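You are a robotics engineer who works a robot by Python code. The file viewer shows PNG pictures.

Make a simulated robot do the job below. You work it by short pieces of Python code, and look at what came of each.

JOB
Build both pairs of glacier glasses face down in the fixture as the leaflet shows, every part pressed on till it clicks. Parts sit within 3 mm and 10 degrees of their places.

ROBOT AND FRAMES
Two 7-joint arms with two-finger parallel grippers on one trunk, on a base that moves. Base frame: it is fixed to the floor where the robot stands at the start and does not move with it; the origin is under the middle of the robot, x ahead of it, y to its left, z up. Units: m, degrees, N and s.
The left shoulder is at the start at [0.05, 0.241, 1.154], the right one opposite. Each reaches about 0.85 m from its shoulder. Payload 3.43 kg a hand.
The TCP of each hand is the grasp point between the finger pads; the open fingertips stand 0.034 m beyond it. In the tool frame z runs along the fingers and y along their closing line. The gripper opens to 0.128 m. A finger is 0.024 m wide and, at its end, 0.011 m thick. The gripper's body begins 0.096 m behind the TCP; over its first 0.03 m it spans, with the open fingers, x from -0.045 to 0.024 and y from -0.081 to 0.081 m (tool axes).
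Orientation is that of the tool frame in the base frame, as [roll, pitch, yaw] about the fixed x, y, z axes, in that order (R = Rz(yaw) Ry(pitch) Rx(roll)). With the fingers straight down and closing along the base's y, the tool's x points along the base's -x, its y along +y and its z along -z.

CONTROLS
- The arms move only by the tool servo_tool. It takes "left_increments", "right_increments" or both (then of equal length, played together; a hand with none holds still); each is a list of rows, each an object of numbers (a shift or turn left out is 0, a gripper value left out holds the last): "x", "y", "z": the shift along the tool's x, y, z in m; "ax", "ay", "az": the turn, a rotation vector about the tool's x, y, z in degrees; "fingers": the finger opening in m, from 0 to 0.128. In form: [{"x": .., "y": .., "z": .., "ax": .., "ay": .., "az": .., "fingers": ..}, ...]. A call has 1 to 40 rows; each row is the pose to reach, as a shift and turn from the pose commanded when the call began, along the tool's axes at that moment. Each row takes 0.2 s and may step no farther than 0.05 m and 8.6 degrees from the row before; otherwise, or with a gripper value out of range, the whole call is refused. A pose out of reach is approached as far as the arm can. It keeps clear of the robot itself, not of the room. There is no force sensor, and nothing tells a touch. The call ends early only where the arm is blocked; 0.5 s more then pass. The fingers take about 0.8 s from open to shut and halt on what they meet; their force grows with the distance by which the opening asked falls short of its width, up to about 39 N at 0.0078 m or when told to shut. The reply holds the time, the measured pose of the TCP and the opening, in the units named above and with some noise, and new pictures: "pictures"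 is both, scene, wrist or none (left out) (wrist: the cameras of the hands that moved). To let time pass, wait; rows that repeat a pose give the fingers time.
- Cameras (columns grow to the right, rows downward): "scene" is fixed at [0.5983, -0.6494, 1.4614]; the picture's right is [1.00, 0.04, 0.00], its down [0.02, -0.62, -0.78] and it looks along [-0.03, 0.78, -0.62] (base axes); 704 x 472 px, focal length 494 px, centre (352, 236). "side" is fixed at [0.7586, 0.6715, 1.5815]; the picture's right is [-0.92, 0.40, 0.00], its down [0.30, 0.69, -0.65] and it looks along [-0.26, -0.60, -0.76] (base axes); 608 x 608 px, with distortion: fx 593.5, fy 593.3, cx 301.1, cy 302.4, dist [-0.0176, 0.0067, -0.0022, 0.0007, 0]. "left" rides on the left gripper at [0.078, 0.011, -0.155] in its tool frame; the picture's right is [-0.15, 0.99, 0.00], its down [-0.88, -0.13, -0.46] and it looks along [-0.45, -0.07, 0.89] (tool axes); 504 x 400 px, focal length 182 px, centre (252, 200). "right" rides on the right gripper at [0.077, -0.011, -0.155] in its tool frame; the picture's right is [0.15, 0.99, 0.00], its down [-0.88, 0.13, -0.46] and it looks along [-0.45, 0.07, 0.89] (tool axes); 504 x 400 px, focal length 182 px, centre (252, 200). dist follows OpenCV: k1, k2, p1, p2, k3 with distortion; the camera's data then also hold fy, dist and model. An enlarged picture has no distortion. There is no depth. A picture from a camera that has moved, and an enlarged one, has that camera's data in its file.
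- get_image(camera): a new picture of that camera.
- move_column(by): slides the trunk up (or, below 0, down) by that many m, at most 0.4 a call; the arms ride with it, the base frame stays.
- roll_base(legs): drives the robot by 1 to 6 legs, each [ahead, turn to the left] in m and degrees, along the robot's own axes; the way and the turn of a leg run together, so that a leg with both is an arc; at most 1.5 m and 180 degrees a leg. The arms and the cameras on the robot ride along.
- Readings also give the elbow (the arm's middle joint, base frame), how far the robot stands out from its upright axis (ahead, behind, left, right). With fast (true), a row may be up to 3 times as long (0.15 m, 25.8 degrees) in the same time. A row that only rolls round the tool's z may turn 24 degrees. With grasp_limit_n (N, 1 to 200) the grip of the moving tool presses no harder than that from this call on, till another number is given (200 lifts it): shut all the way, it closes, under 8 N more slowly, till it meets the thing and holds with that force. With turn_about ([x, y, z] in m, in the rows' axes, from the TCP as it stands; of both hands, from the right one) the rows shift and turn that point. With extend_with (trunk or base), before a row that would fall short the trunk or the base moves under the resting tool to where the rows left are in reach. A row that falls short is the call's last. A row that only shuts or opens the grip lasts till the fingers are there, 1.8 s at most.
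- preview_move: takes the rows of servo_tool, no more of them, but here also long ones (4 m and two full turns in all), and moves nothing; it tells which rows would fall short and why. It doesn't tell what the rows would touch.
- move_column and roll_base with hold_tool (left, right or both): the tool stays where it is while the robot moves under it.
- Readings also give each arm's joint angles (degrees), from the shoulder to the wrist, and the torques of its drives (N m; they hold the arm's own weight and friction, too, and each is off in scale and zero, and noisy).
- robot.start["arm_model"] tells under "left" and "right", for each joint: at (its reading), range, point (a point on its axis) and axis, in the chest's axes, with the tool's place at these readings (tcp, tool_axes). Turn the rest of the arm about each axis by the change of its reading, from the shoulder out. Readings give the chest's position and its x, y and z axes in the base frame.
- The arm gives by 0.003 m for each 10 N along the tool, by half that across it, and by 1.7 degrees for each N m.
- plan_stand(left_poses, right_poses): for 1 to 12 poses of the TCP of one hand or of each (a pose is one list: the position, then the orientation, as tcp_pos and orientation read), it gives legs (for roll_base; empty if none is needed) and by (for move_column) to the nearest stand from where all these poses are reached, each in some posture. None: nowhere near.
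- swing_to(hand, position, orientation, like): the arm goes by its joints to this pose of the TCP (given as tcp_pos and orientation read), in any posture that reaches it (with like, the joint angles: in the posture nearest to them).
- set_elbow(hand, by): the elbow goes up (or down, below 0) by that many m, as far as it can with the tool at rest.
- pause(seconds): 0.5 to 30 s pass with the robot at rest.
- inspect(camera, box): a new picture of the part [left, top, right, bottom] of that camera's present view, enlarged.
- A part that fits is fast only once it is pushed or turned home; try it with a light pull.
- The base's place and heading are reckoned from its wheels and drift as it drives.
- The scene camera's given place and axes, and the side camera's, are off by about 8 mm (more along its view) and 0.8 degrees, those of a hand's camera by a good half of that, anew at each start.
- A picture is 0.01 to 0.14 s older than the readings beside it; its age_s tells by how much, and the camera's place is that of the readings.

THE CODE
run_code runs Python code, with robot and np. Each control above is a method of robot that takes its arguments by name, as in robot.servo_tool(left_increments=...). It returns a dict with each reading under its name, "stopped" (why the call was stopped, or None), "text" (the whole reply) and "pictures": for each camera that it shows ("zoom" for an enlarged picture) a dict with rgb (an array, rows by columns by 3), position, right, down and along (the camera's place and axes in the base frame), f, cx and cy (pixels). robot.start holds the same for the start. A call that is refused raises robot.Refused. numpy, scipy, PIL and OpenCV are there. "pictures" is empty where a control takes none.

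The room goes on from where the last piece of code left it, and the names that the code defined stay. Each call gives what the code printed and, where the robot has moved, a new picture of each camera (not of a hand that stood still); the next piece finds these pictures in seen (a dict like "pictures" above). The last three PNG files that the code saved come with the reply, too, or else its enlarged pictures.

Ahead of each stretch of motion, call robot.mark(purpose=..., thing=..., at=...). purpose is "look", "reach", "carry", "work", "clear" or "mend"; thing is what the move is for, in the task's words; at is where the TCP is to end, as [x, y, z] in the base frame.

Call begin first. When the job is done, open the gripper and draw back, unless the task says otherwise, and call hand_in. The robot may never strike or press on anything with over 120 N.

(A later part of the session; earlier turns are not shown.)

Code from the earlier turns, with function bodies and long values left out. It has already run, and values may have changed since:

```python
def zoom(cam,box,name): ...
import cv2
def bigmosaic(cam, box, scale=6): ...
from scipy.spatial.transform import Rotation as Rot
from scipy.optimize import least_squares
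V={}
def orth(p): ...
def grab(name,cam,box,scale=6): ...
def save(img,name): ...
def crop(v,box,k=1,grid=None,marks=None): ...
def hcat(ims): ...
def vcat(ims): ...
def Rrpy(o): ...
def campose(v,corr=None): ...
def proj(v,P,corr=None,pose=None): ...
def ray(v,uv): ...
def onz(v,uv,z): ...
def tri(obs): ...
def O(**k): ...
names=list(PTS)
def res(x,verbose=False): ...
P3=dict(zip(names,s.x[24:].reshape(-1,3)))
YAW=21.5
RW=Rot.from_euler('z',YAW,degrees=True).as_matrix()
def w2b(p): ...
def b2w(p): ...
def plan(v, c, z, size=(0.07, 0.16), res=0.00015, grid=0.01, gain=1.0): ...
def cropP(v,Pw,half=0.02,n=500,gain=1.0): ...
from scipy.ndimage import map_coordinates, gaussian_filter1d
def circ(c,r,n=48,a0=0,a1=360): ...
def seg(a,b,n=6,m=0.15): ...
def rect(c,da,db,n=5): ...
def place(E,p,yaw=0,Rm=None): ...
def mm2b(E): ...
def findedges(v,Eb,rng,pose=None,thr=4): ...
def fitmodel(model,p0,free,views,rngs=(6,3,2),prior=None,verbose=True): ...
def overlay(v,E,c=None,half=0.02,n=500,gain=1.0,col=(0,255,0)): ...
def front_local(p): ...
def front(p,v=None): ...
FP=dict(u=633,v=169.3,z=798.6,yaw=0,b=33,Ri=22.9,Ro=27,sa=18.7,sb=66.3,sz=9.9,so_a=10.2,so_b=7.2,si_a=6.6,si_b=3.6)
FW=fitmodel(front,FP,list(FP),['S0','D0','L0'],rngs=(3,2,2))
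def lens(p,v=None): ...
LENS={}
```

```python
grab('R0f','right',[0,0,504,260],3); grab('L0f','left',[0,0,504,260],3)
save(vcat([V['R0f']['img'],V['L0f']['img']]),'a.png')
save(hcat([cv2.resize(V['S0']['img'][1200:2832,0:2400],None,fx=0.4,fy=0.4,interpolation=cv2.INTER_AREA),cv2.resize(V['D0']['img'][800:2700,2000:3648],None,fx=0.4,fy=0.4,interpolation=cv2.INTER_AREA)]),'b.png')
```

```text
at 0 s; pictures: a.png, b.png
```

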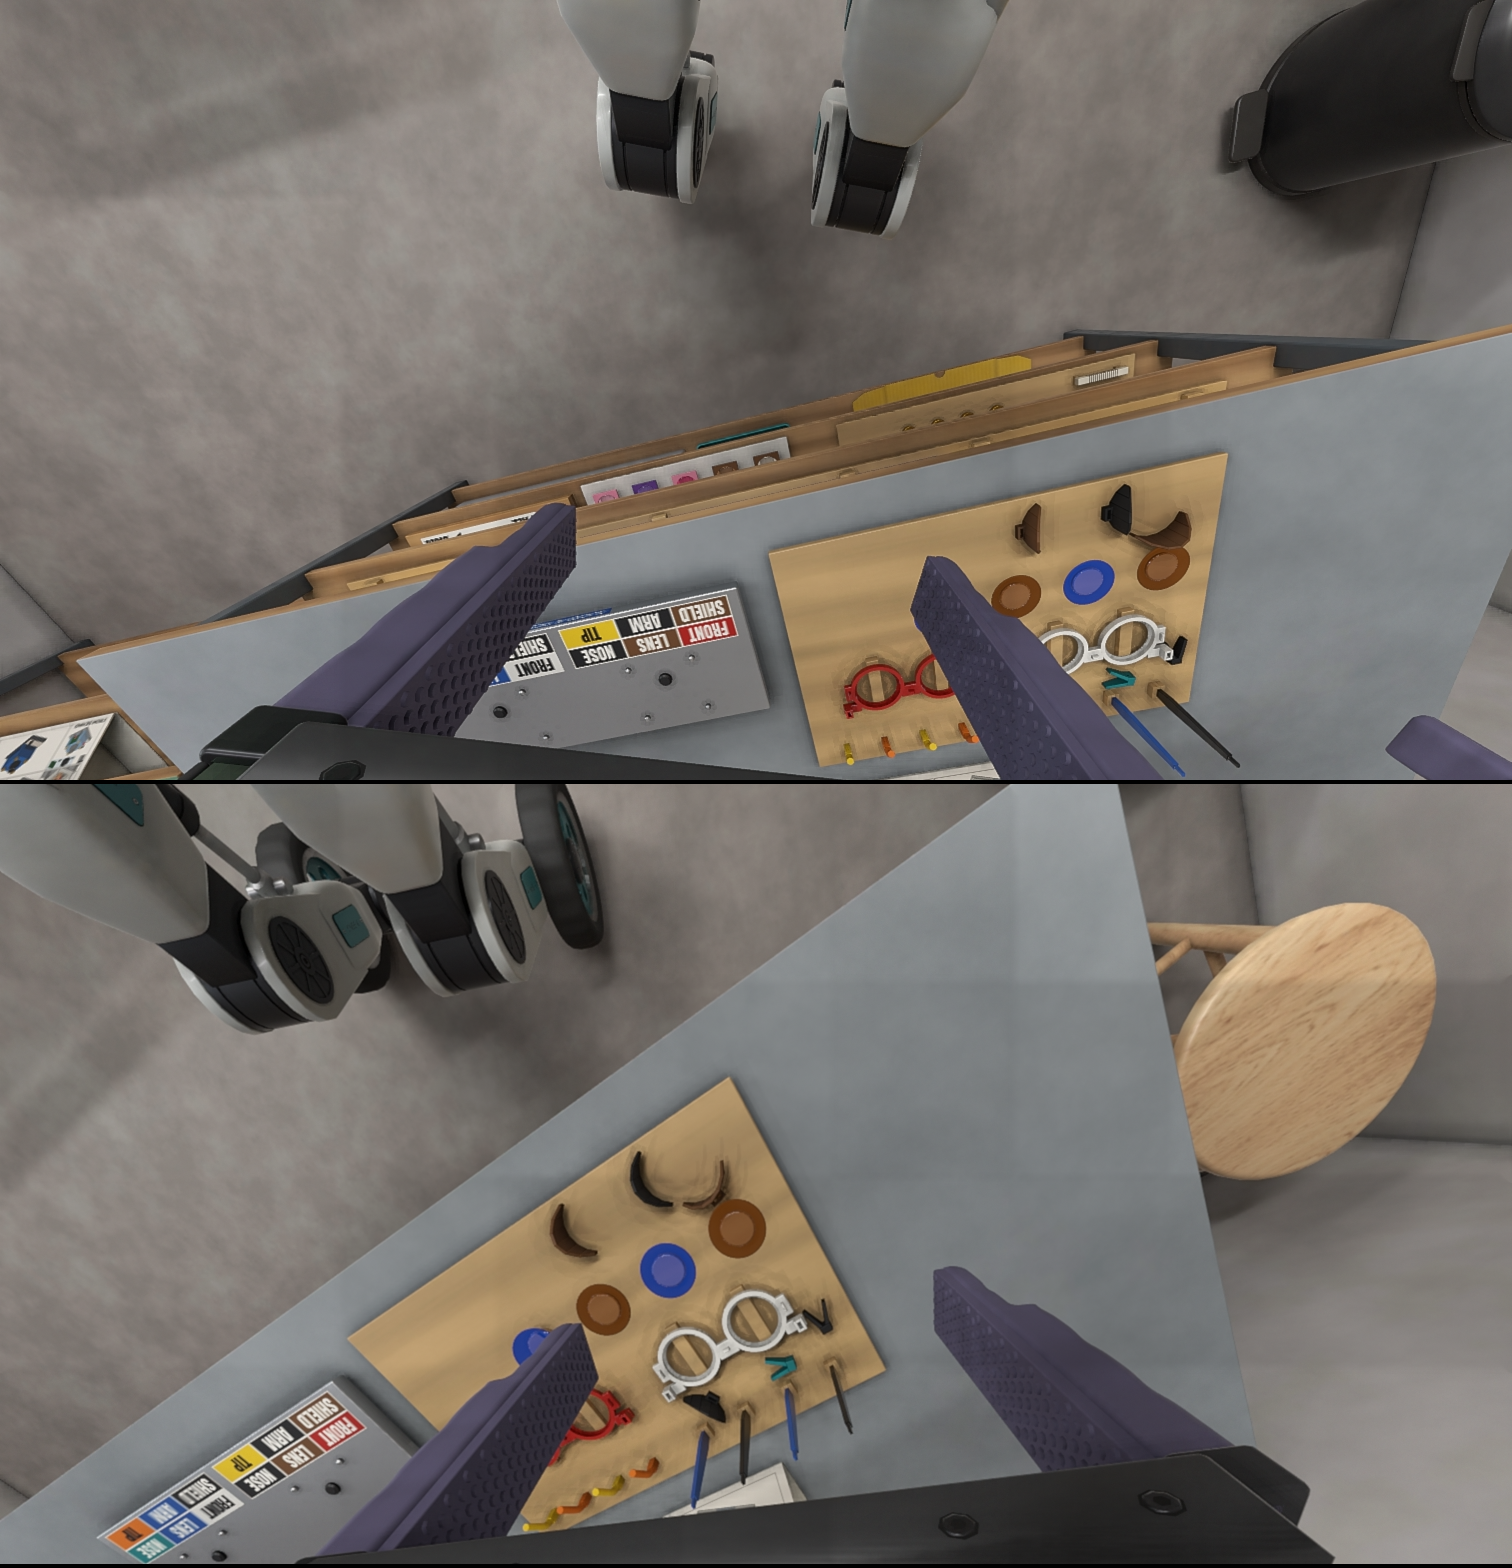

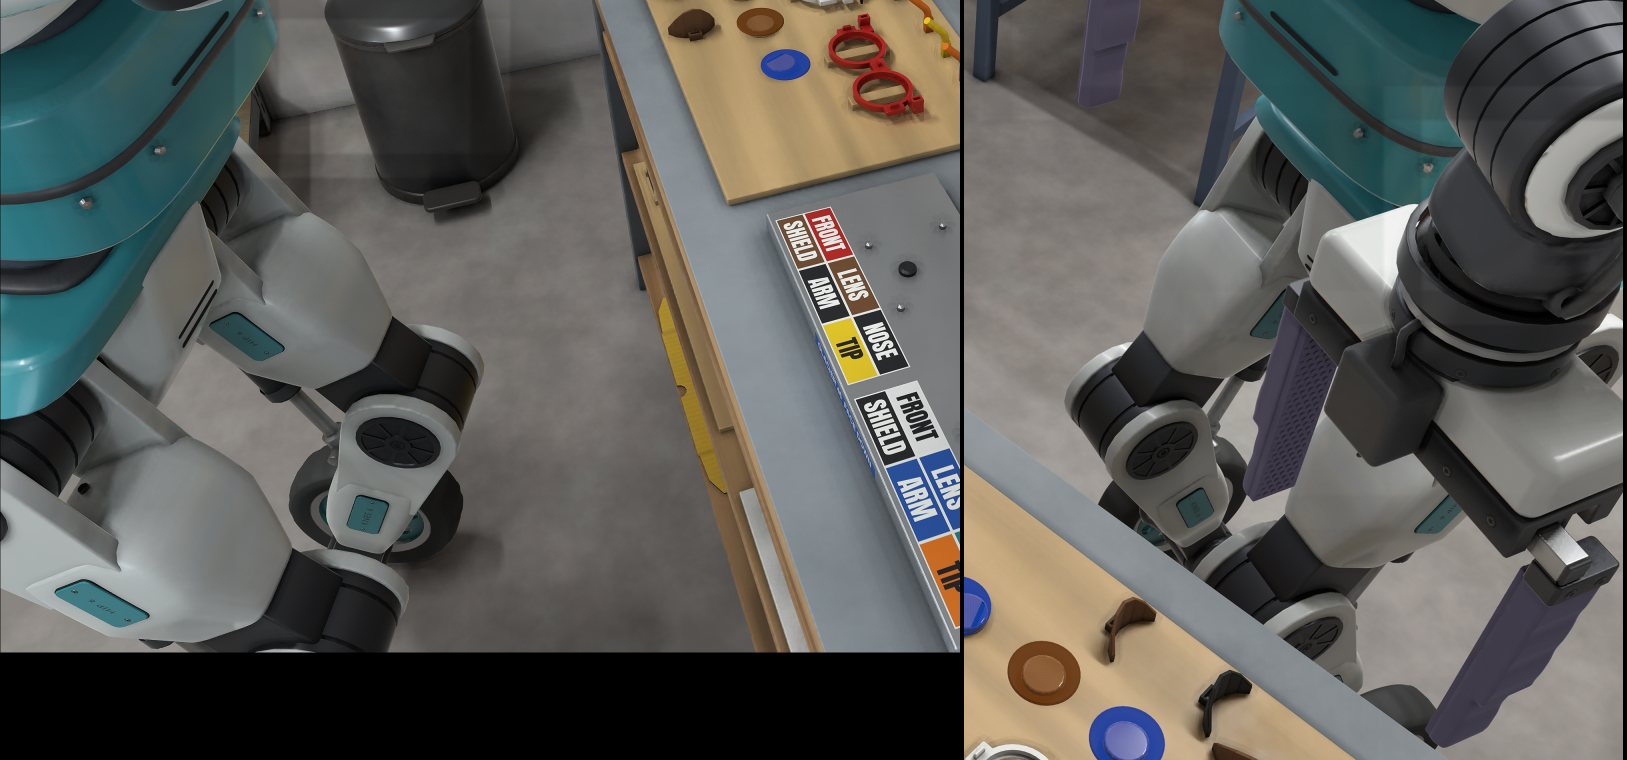

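```python
def show(n,o):
    p=tri({k:np.array(v,float) for k,v in o.items()}); print(n,'base',p,'W',b2w(p)*1000,[np.round(proj(v,p)-o[v],0) for v in o]); return p
show('rknee',{'L0f':(303,173),'D0':(2495,1930),'R0f':(698,140)})
show('lknee',{'S0':(995,2307),'R0f':(820,175)})
for q in((1275,347),(1157,342),(1082,337)):
    for s_ in((1555,1587),(1597,1845),(1510,1280)):
        show('shelf%s%s'%(q,s_),{'R0f':q,'S0':s_})
for v,q in(('R0f',(80,659)),('R0f',(1400,352)),('L0f',(1000,6)),('L0f',(30,715)),('R0f',(64,657)),('R0f',(1400,346))): print(v,b2w(onz(v,q,0.78))*1000)
for q in((1066,331),(466,482),(1232,160),(1300,195)): print('floor',b2w(onz('R0f',q,0.0))*1000)
show('leafBL',{'S0':(390*6+30,70*6+692),'D0':(180*6+632,300*6+1474)})
show('leafTL',{'S0':(390*6+432,70*6+42),'D0':(153*6,566*6)})
print(b2w(onz('S0',(390*6+547,70*6+1378),0.783))*1000)
```

```text
rknee base [ 0.1105 -0.0766  0.4036] W [  74.7539 -111.8156  403.6403] [array([-1.,  0.]), array([3., 2.]), array([-0.,  1.])]
lknee base [0.12   0.0757 0.4147] W [139.4166  26.4509 414.6653] [array([11., -2.]), array([-1., -4.])]
shelf(1275, 347)(1555, 1587) base [ 0.15    1.0865 -0.0407] W [537.8132 955.9566 -40.7112] [array([-15., -20.]), array([ 47., -51.])]
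shelf(1275, 347)(1597, 1845) base [ 0.1236  1.2628 -0.3834] W [ 577.7891 1129.6181 -383.4205] [array([-54., -22.]), array([  49., -149.])]
shelf(1275, 347)(1510, 1280) base [0.2293 0.6605 0.5135] W [455.3677 530.506  513.5107] [array([0., 0.]), array([-0.,  0.])]
shelf(1157, 342)(1555, 1587) base [0.2295 0.661  0.2905] W [455.754  530.9114 290.4685] [array([-0., -1.]), array([ 2., -1.])]
shelf(1157, 342)(1597, 1845) base [ 0.1682  0.9981 -0.2573] W [ 522.3189  866.9907 -257.3138] [array([ -6., -14.]), array([ 38., -30.])]
shelf(1157, 342)(1510, 1280) base [0.2762 0.4129 0.6827] W [408.2807 282.9053 682.659 ] [array([ 3., 25.]), array([-49.,  21.])]
shelf(1082, 337)(1555, 1587) base [0.2673 0.4552 0.465 ] W [415.519  325.5181 464.9915] [array([ 2., 15.]), array([-36.,  15.])]
shelf(1082, 337)(1597, 1845) base [0.2298 0.659  0.071 ] W [455.3065 528.9535  70.9905] [array([-0., -0.]), array([ 0., -0.])]
shelf(1082, 337)(1510, 1280) base [0.2972 0.2991 0.7635] W [386.1129 169.3821 763.5177] [array([ 2., 43.]), array([-83.,  28.])]
R0f [ 423.6475 -832.7498  780.    ]
R0f [418.0343 404.7846 780.    ]
L0f [423.3712 496.9469 780.    ]
L0f [ 424.8798 -560.8673  780.    ]
R0f [ 417.8536 -846.6789  780.    ]
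R0f [413.2869 403.4923 780.    ]
floor [446.9868 533.5141   0.    ]
floor [ 454.7913 -813.678     0.    ]
floor [225.9683 822.8949   0.    ]
floor [310.4692 955.8612   0.    ]
leafBL base [0.6725 0.4223 0.7839] W [780.4886 146.4236 783.9412] [array([-1., -0.]), array([-1.,  0.])]
leafTL base [0.8123 0.4742 1.0444] W [ 929.5714  143.494  1044.3505] [array([ 0., -0.]), array([ 0., -0.])]
[ 774.8826 -273.8328  783.    ]
at 0 s; pictures: none, as the robot has not moved
```

```python
save(vcat([hcat([cropP(v,c,0.022,380,1.6)[0] for v in('S0','D0','L0','R0')]) for c in((0.678,0.198,0.79),(0.660,0.254,0.79))]),'a.png')
save(vcat([hcat([cropP(v,c,0.032,380,1.6)[0] for v in('S0','D0','L0','R0')]) for c in((0.502,0.11,0.796),(0.497,0.19,0.796),(0.52,0.235,0.796),(0.68,0.125,0.796))]),'b.png')
```

```text
at 0 s; pictures: a.png, b.png
```

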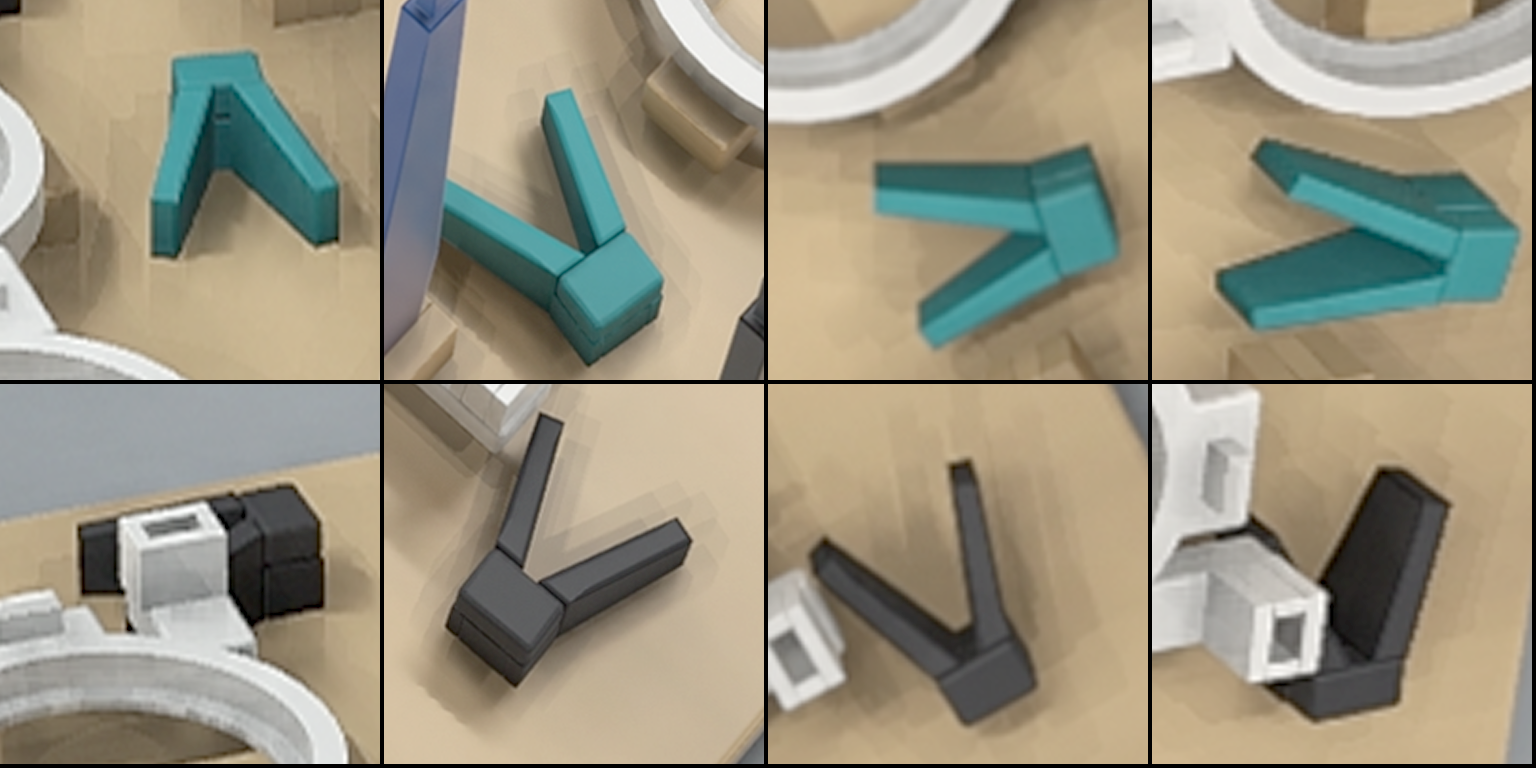

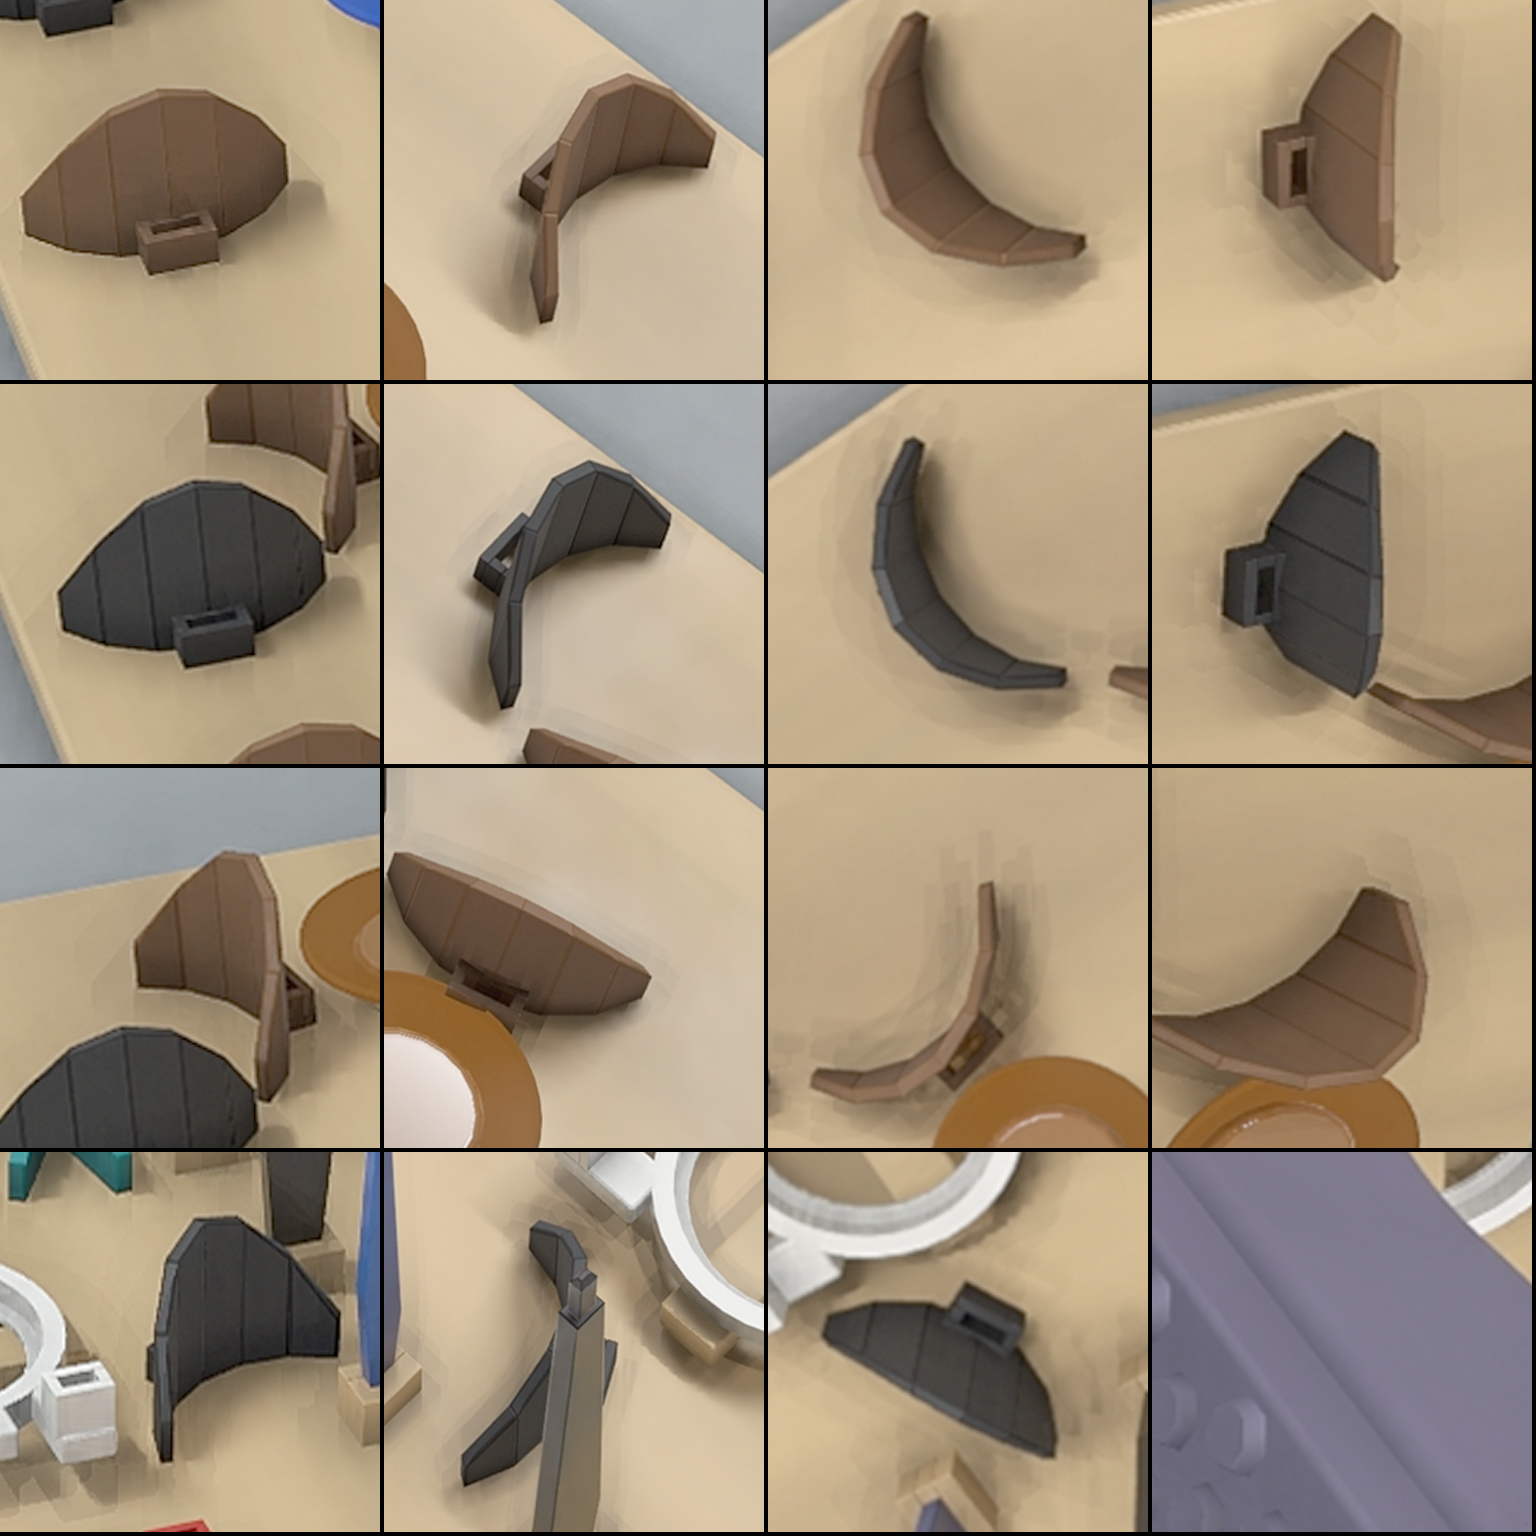

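```python
def cpt(v,c,half,n,xy):
    _,M=cropP(v,c,half,n); return (np.array(xy,float)-M[:,2])/M[0,0]
def ctri(name,c,half,n,row,pts,cols=('S0','D0','L0','R0'),z=None):
    o={}
    for x,y in pts:
        v=cols[int(x//(n+4))]; o[v]=cpt(v,c,half,n,(x%(n+4),y-row*(n+4)))
    p=tri(o) if z is None else onz(v,o[v],z/1000)
    print(name,np.round(b2w(p)*1000,1),[np.round(proj(v,p)-o[v],1).tolist() for v in o]); return b2w(p)*1000
c=(0.678,0.198,0.79)
a=ctri('teal top1',c,.022,380,0,[(173,60),(661,277),(1100,180),(1517,233)])
b=ctri('teal top2',c,.022,380,0,[(256,54),(602,327),(1118,253),(1497,300)])
ctri('teal top3',c,.022,380,0,[(558,283),(1064,274),(1440,300)])
ctri('teal legA',c,.022,380,0,[(164,203),(558,92),(878,200),(1296,186)])
ctri('teal legB',c,.022,380,0,[(328,183),(932,338),(1252,320)])
c=(0.660,0.254,0.79)
ctri('blk top back L',c,.022,380,1,[(293,487),(525,648),(1035,686),(1400,700)])
ctri('blk top back R',c,.022,380,1,[(320,520),(456,596),(968,722),(1317,717)])
ctri('blk legA',c,.022,380,1,[(551,419),(820,552)])
ctri('blk legB',c,.022,380,1,[(685,530),(962,470),(1437,502)])
c=(0.502,0.11,0.796)
ctri('sh1 e1 top',c,.032,380,0,[(25,198),(714,135),(915,15),(1396,35)])
ctri('sh1 e2 top',c,.032,380,0,[(284,146),(547,298),(1078,248),(1390,274)])
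ctri('sh1 top1',c,.032,380,0,[(162,92),(594,89),(867,152),(1386,160)])
ctri('sh1 top2',c,.032,380,0,[(211,93),(566,144),(886,207),(1386,221)])
ctri('sh1 box1',c,.032,380,0,[(146,240),(1278,134)])
ctri('sh1 box2',c,.032,380,0,[(217,230),(520,180),(1283,208)])
c=(0.497,0.19,0.796)
ctri('sh2 top1',c,.032,380,1,[(191,483),(530,531),(879,568),(1375,578)])
ctri('sh2 top2',c,.032,380,1,[(240,485),(516,602),(897,624),(1375,636)])
c=(0.52,0.235,0.796)
ctri('sh3 e1',c,.032,380,2,[(136,945),(395,854),(987,885),(1402,900)])
ctri('sh3 e2',c,.032,380,2,[(266,1063),(648,978),(818,1073)])
c=(0.68,0.125,0.796)
ctri('sh4 e1',c,.032,380,3,[(163,1428),(538,1224),(825,1330)])
ctri('sh4 e2',c,.032,380,3,[(338,1320),(467,1460),(1053,1455)])
```

```text
teal top1 [681.6 213.4 798. ] [[0.6, -0.2], [0.5, 2.0], [-1.6, 0.6], [0.9, -0.7]]
teal top2 [690.8 211.6 798.1] [[-0.4, -0.4], [-2.6, -0.0], [0.1, -0.1], [0.4, -0.6]]
teal top3 [690.  205.1 797.8] [[-0.1, -0.5], [0.3, -0.4], [-0.2, 0.3]]
teal legA [672.3 190.1 794.4] [[0.6, -0.6], [-0.1, 0.9], [-0.8, -0.4], [0.1, -0.2]]
teal legB [691.  186.7 794.5] [[0.3, 0.7], [-0.5, 0.0], [1.1, 0.2]]
blk top back L [673.4 256.2 797.9] [[-0.2, -0.4], [0.4, 0.1], [0.2, -0.8], [-1.0, 0.6]]
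blk top back R [673.8 247.3 797.9] [[0.3, 0.7], [3.1, -0.4], [0.2, 0.2], [-0.6, 0.8]]
blk legA [648.7 241.5 792.5] [[0.9, 0.8], [-0.5, 0.3]]
blk legB [648.3 260.4 794. ] [[0.1, -0.9], [0.6, 1.4], [-0.0, -1.1]]
sh1 e1 top [476.2 120.1 794. ] [[1.0, -0.6], [0.4, 3.1], [-2.4, 1.8], [1.0, -2.3]]
sh1 e2 top [520.5 119.6 793.8] [[-0.5, 1.0], [0.5, 1.4], [-1.2, 1.9], [1.6, -0.6]]
sh1 top1 [493.2 108.1 815.5] [[-13.1, 8.3], [12.4, -0.3], [4.1, 10.0], [-0.6, 9.5]]
sh1 top2 [502.6 108.  814.4] [[-10.0, 5.8], [6.4, -11.9], [12.8, 7.7], [-2.3, 5.7]]
sh1 box1 [491.3 100.9 793.8] [[-1.7, 1.5], [0.8, 1.8]]
sh1 box2 [504.6 101.5 792.8] [[0.9, 0.2], [1.6, -0.5], [-0.3, 0.1]]
sh2 top1 [495.6 184.6 811.8] [[-4.3, 12.6], [27.1, -20.0], [13.3, 12.5], [-3.2, 9.7]]
sh2 top2 [505.2 186.  809.5] [[-1.6, 10.4], [16.1, -35.5], [24.7, 8.3], [-4.9, 5.8]]
sh3 e1 [514.5 229.2 801.7] [[10.9, 3.0], [124.5, 31.5], [-35.1, 29.2], [-26.4, 17.7]]
sh3 e2 [521.1 222.1 790. ] [[-19.4, -14.9], [-104.4, -34.7], [36.9, -32.5]]
sh4 e1 [667.9 105.6 793.6] [[-0.1, 0.3], [1.1, 0.7], [-0.3, 0.7]]
sh4 e2 [707.3 126.1 794.1] [[0.1, -0.9], [-0.9, 1.8], [-1.1, -0.7]]
at 0 s; pictures: none, as the robot has not moved
```

```python
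from scipy.spatial import ConvexHull
HE=[(0,1),(1,2),(2,3),(3,0),(4,5),(5,6),(6,7),(7,4),(0,4),(1,5),(2,6),(3,7)]
def box(a0,a1,b0,b1,z0,z1): return np.array([(a0,b0,z0),(a1,b0,z0),(a1,b1,z0),(a0,b1,z0),(a0,b0,z1),(a1,b0,z1),(a1,b1,z1),(a0,b1,z1)],float)
def pedges(pieces,n=6):
    A=np.concatenate([[h[i] for i,j in HE] for h in pieces]); B=np.concatenate([[h[j] for i,j in HE] for h in pieces])
    t=np.linspace(0.15,0.85,n)[None,:,None]; d=B-A; P=A[:,None]+t*d[:,None]
    T=np.repeat((d/np.linalg.norm(d,axis=1,keepdims=True))[:,None],n,1)
    return np.concatenate([P,T],2).reshape(-1,6)
def visible(P,cam,pieces,eps=0.05):
    vis=np.ones(len(P),bool); D=cam-P
    for h in pieces:
        eq=ConvexHull(h).equations; n=eq[:,:3]; d=eq[:,3]+eps
        f0=P@n.T+d; df=D@n.T
        with np.errstate(divide='ignore',invalid='ignore'): t=-f0/df
        t0=np.where(df<0,t,-np.inf).max(1); t1=np.where(df>0,t,np.inf).min(1)
        vis&=~(np.maximum(t0,0)<np.minimum(t1,1))
    return vis
def posed(loc,p):
    Rm=Rot.from_euler('xyz',[p.get('rx',0),p.get('ry',0),p['yaw']],degrees=True).as_matrix()
    return [h@Rm.T+[p['u'],p['v'],p['z']] for h in loc]
def campos_mm(v): return b2w(campose(v)[0])*1000
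def fitsolid(local,p0,free,views,rngs=(6,3,2),prior=None,occ=[],verbose=True,n=6):
    p=dict(p0)
    for rng in rngs:
        pcs=posed(local(p),p); E=pedges(pcs,n)
        vis={v:visible(E[:,:3],campos_mm(v),pcs+occ) for v in views}
        def model(q,v): return pedges(posed(local(q),q),n)[vis[v]]
        obs={v:findedges(v,mm2b(model(p,v)),rng,thr=2.5) for v in views}
        def rs(x):
            q=dict(p); q.update(zip(free,x)); out=[]; Eb=mm2b(pedges(posed(local(q),q),n))
            for v in views:
                uv,nn,ok=obs[v]; out.append((((proj(v,Eb[vis[v],:3])-uv)*nn).sum(1))[ok])
            out.append(np.array([(q[k]-p0[k])/(prior or {}).get(k,10) for k in free]))
            return np.concatenate(out)
        s=least_squares(rs,[p[k] for k in free],loss='cauchy',f_scale=0.6 if rng<5 else 1.5); p.update(zip(free,s.x))
    if verbose: print({k:round(float(p[k]),2) for k in free},'n',len(s.fun),'med',round(float(np.median(np.abs(s.fun))),2))
    return p
def osolid(v,local,p,half=0.025,n=380,gain=1.6,c=None,occ=[]):
    pcs=posed(local(p),p); E=pedges(pcs,8); E=E[visible(E[:,:3],campos_mm(v),pcs+occ)]
    if c is None: A=np.concatenate(pcs); c=(A.min(0)+A.max(0))/2
    return overlay(v,E,c,half,n,gain)
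def nose(p):  # origin: block centre, underside; legs toward -a
    L=[box(-p['ba']/2,p['ba']/2,-p['bb']/2,p['bb']/2,0,p['h'])]
    for s in(1,-1):
        r=np.array([-p['ra'],s*p['rb']]); e=np.array([-p['ea'],s*p['eb']]); d=(e-r)/np.linalg.norm(e-r); nn=np.array([-d[1],d[0]])
        K=[r+nn*p['t0']/2,e+nn*p['t1']/2,e-nn*p['t1']/2,r-nn*p['t0']/2]; hs=[p['h0'],p['h1'],p['h1'],p['h0']]
        L.append(np.array([(*k,p['lz']) for k in K]+[(*k,h) for k,h in zip(K,hs)]))
    return L
NP=dict(u=685.5,v=209.0,z=785.7,yaw=79,ba=7.2,bb=9.6,h=12.3,ra=3,rb=2.7,ea=21.3,eb=9.5,t0=3.2,t1=2.6,h0=12,h1=8.7,lz=0)
NT=fitsolid(nose,NP,[k for k in NP if k not in('z',)],['S0','D0','L0','R0'],rngs=(4,3,2))
NK=fitsolid(nose,dict(NT,u=670,v=251.6,yaw=2),['u','v','yaw'],['D0','L0'],rngs=(4,3,2))
def shield(p): # origin: ring centre, underside; box toward +a
    L=[]; hs=[p['h3'],p['h2'],p['h1'],p['h0'],p['h0'],p['h1'],p['h2'],p['h3']]
    for k in range(7):
        t0,t1=np.radians((k-3.5)*p['dt']),np.radians((k-2.5)*p['dt'])
        K=[(r*np.cos(t),r*np.sin(t)) for r,t in((p['ri'],t0),(p['ro'],t0),(p['ro'],t1),(p['ri'],t1))]
        L.append(np.array([(*q,0) for q in K]+[(*q,h) for q,h in zip(K,(hs[k],hs[k],hs[k+1],hs[k+1]))]))
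    w=p['w']
    L+=[box(p['s1'],p['b1'],-p['bw'],p['bw'],0,p['bh']),box(p['ro']-0.5,p['s0'],-p['bw'],p['bw'],0,p['bh'])]
    L+=[box(p['s0'],p['s1'],s*w,s*p['bw'],0,p['bh']) for s in(1,-1)]
    return L
SP=dict(u=498.3,v=132.3,z=785.7,yaw=-90.6,dt=17.1,ri=24.3,ro=26.6,h0=25,h1=22,h2=16,h3=8.2,s0=27.7,s1=30.3,b1=31.7,bw=6.3,w=4.8,bh=6.5)
SH1=fitsolid(shield,SP,[k for k in SP if k!='z'],['S0','D0','L0','R0'],rngs=(7,5,3,2))
save(vcat([hcat([osolid(v,m,p,h) for v in('S0','D0','L0','R0')]) for m,p,h in((nose,NT,.02),(nose,NK,.02),(shield,SH1,.03))]),'a.png')
```

```text
{'u': 685.53, 'v': 209.22, 'yaw': 79.07, 'ba': 6.98, 'bb': 9.93, 'h': 12.54, 'ra': 3.35, 'rb': 2.86, 'ea': 21.43, 'eb': 9.52, 't0': 3.66, 't1': 3.1, 'h0': 13.13, 'h1': 8.94, 'lz': 1.04} n 506 med 0.26
{'u': 670.36, 'v': 251.57, 'yaw': 1.77} n 255 med 0.52
{'u': 498.23, 'v': 131.0, 'yaw': -90.37, 'dt': 17.92, 'ri': 23.16, 'ro': 25.47, 'h0': 28.06, 'h1': 27.71, 'h2': 19.95, 'h3': 9.1, 's0': 25.11, 's1': 30.05, 'b1': 30.09, 'bw': 6.09, 'w': 6.07, 'bh': 7.73} n 1244 med 0.52
at 0 s; pictures: a.png
```

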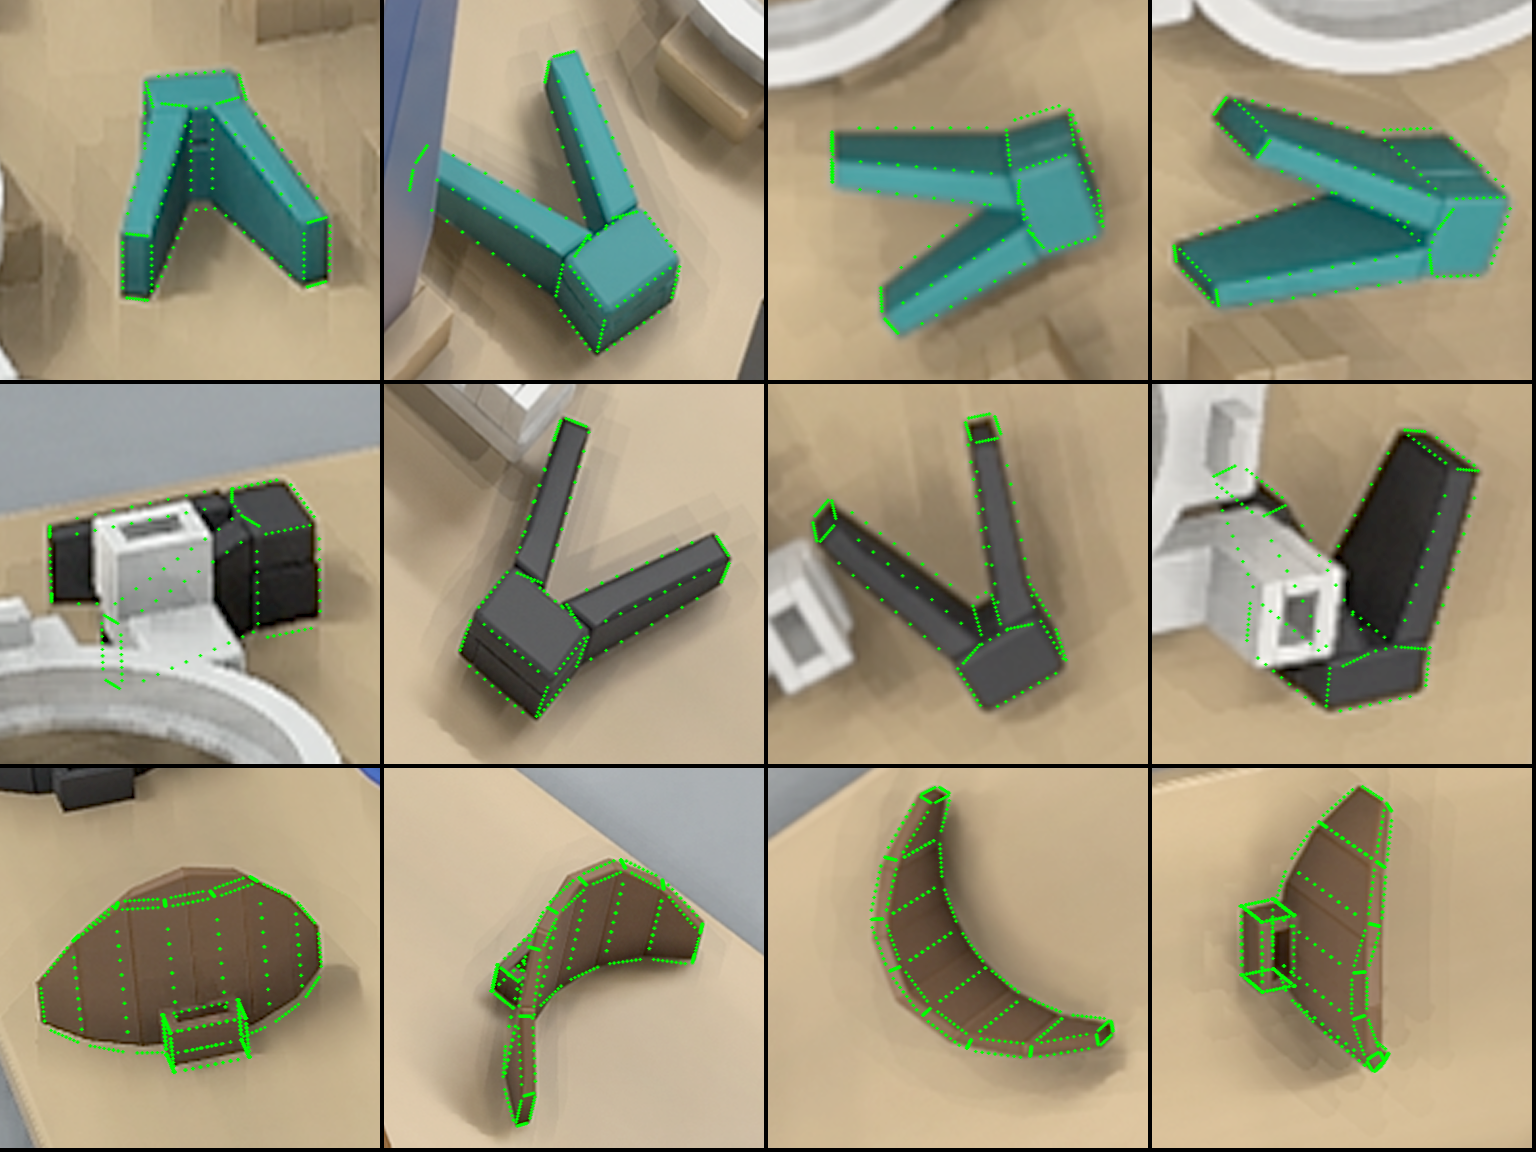

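```python
NT=fitsolid(nose,dict(NT,z=786.7,lz=0,h=11.5,h0=12,h1=8),[k for k in NP if k not in('lz',)],['S0','D0','L0','R0'],rngs=(2,2))
NK=fitsolid(nose,dict(NT,u=670.3,v=251.6,yaw=1.8),['u','v','yaw'],['D0','L0'],rngs=(3,2))
def shield(p): # origin: ring centre, underside; box toward +a
    L=[]; hs=[p['h3'],p['h2'],p['h1'],p['h0'],p['h1'],p['h2'],p['h3']]
    for k in range(6):
        t0,t1=np.radians((k-3)*p['dt']),np.radians((k-2)*p['dt'])
        K=[(r*np.cos(t),r*np.sin(t)) for r,t in((p['ri'],t0),(p['ro'],t0),(p['ro'],t1),(p['ri'],t1))]
        L.append(np.array([(*q,0) for q in K]+[(*q,h) for q,h in zip(K,(hs[k],hs[k],hs[k+1],hs[k+1]))]))
    w=p['w']
    L+=[box(p['s1'],p['b1'],-p['bw'],p['bw'],0,p['bh']),box(p['b0'],p['s0'],-p['bw'],p['bw'],0,p['bh'])]
    L+=[box(p['s0'],p['s1'],s*w,s*p['bw'],0,p['bh']) for s in(1,-1)]
    return L
SP=dict(u=498.3,v=132.0,z=786.7,yaw=-90.4,dt=20,ri=24,ro=26.2,h0=30,h1=27,h2=19,h3=8,b0=25.5,s0=27.0,s1=29.8,b1=31.2,bw=6.2,w=4.6,bh=6.5)
SH1=fitsolid(shield,SP,[k for k in SP if k not in('z','b0','s0','s1','w')],['S0','D0','L0','R0'],rngs=(5,3,2))
SH1=fitsolid(shield,SH1,[k for k in SP if k not in('b0',)],['S0','D0','L0','R0'],rngs=(2,2),prior=dict(s0=.3,s1=.3,w=.3))
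SH2=fitsolid(shield,dict(SH1,u=502,v=208,yaw=-92),['u','v','yaw'],['S0','D0','L0','R0'],rngs=(14,10,7,5,3,2))
SH3=fitsolid(shield,dict(SH1,u=509,v=230,yaw=15),['u','v','yaw'],['S0','D0','L0','R0'],rngs=(14,10,7,5,3,2))
SH4=fitsolid(shield,dict(SH1,u=693.5,v=104.8,yaw=117.5),['u','v','yaw'],['S0','D0','L0'],rngs=(7,5,3,2))
save(vcat([hcat([osolid(v,shield,p,.03,330) for v in('S0','D0','L0','R0')]) for p in(SH1,SH2,SH3,SH4)]),'a.png')
```

```text
{'u': 685.6, 'v': 209.23, 'z': 786.72, 'yaw': 78.84, 'ba': 7.09, 'bb': 10.06, 'h': 11.48, 'ra': 3.41, 'rb': 2.91, 'ea': 21.48, 'eb': 9.51, 't0': 3.64, 't1': 3.09, 'h0': 12.14, 'h1': 7.93} n 513 med 0.26
{'u': 670.42, 'v': 251.62, 'yaw': 1.9} n 257 med 0.49
{'u': 498.2, 'v': 132.45, 'yaw': -90.36, 'dt': 20.16, 'ri': 24.02, 'ro': 26.37, 'h0': 32.07, 'h1': 28.94, 'h2': 20.04, 'h3': 8.19, 'b1': 31.54, 'bw': 6.16, 'bh': 6.86} n 1288 med 0.46
{'u': 498.18, 'v': 132.78, 'z': 786.71, 'yaw': -90.32, 'dt': 19.91, 'ri': 24.32, 'ro': 26.66, 'h0': 32.1, 'h1': 28.92, 'h2': 20.06, 'h3': 8.09, 's0': 27.56, 's1': 30.14, 'b1': 31.88, 'bw': 6.16, 'w': 4.34, 'bh': 6.85} n 1293 med 0.47
{'u': 498.15, 'v': 207.83, 'yaw': -90.4} n 1281 med 0.5
{'u': 507.02, 'v': 227.02, 'yaw': 19.99} n 645 med 0.77
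{'u': 694.14, 'v': 103.99, 'yaw': 117.83} n 899 med 0.58
at 0 s; pictures: a.png
```

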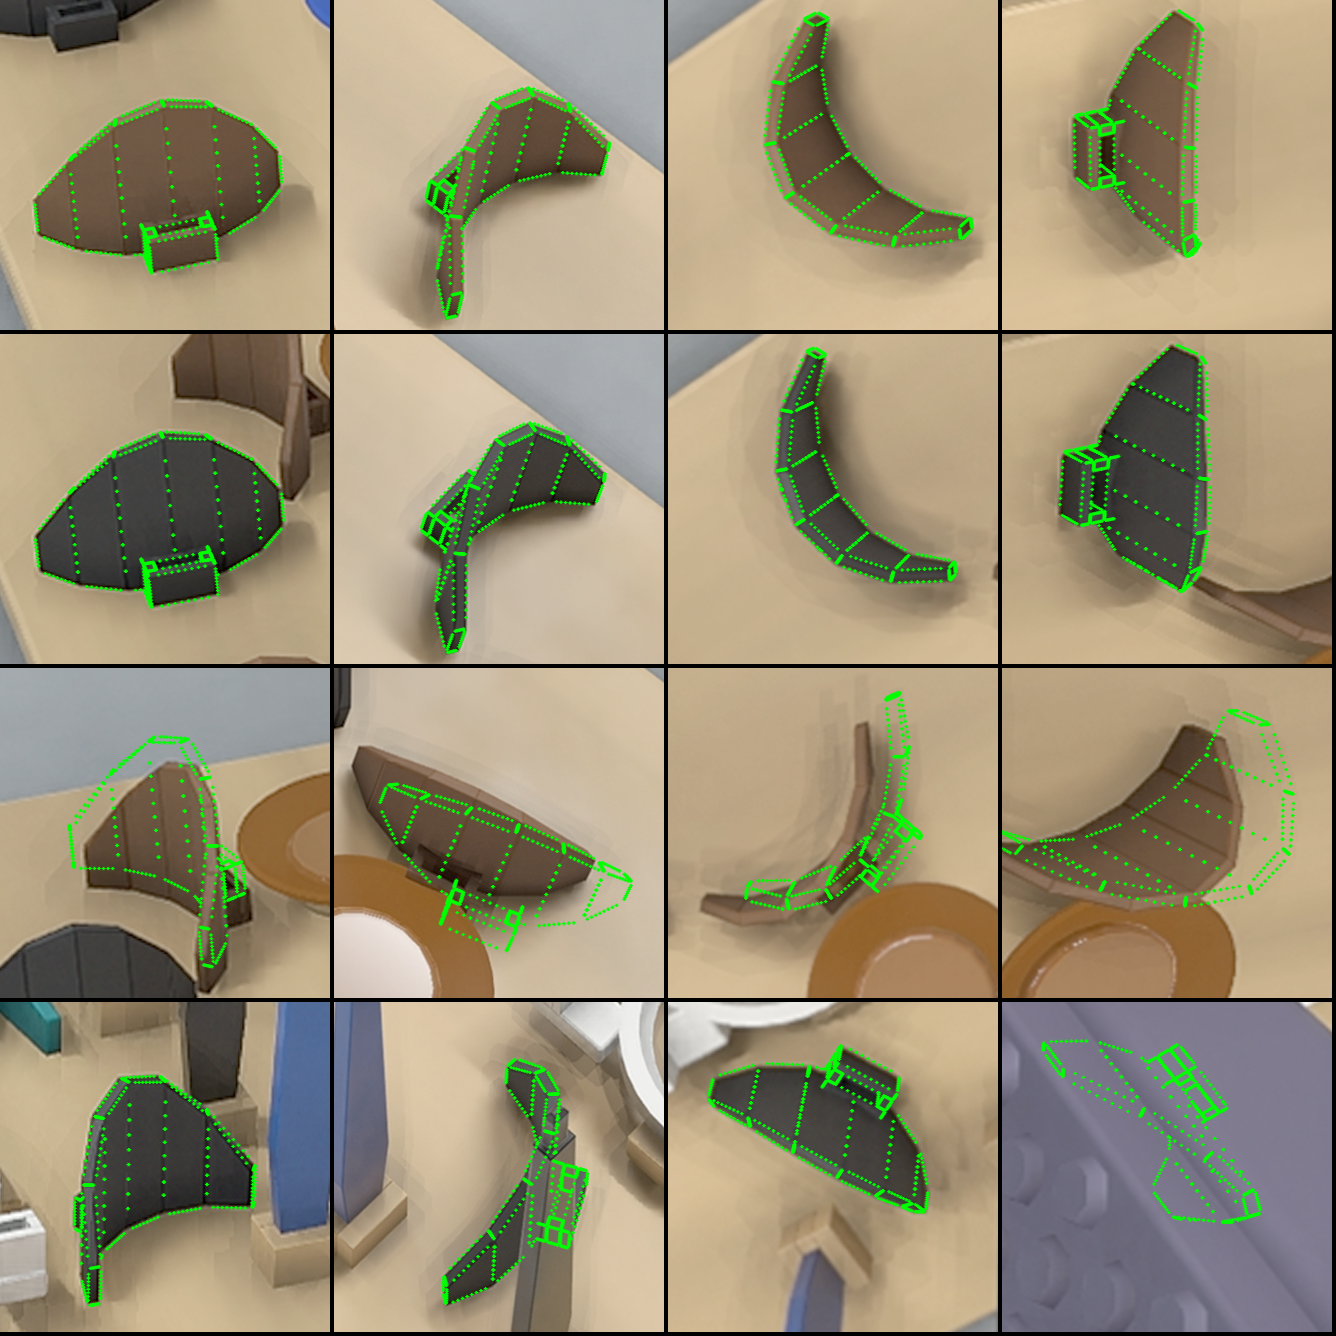

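```python
SH3=fitsolid(shield,dict(SH1,u=506,v=219,yaw=17),['u','v','yaw'],['S0','D0','L0','R0'],rngs=(14,10,7,5,3,2))
r1=hcat([osolid(v,shield,SH3,.03,330) for v in('S0','D0','L0','R0')])
r2=hcat([cropP(v,(0.704,-0.044,0.81),0.03,330,1.2)[0] for v in('S0','D0','L0','R0')])
r3=hcat([cropP(v,(0.708,0.194,0.80),0.02,330,1.2)[0] for v in('S0','D0','L0','R0')])
r4=hcat([cropP(v,(0.708,0.194,0.892),0.014,330,1.2)[0] for v in('S0','D0','L0','R0')])
save(vcat([r1,r2,r3,r4]),'a.png')
save(hcat([cropP(v,c,h,330,1.2)[0] for v,c,h in(('S0',(0.573,-0.430,0.80),.01),('D0',(0.573,-0.25,0.80),.01),('S0',(0.620,-0.463,0.80),.006),('D0',(0.620,-0.217,0.80),.006))]),'b.png')
```

```text
{'u': 505.82, 'v': 220.15, 'yaw': 15.05} n 1353 med 0.5
at 0 s; pictures: a.png, b.png
```

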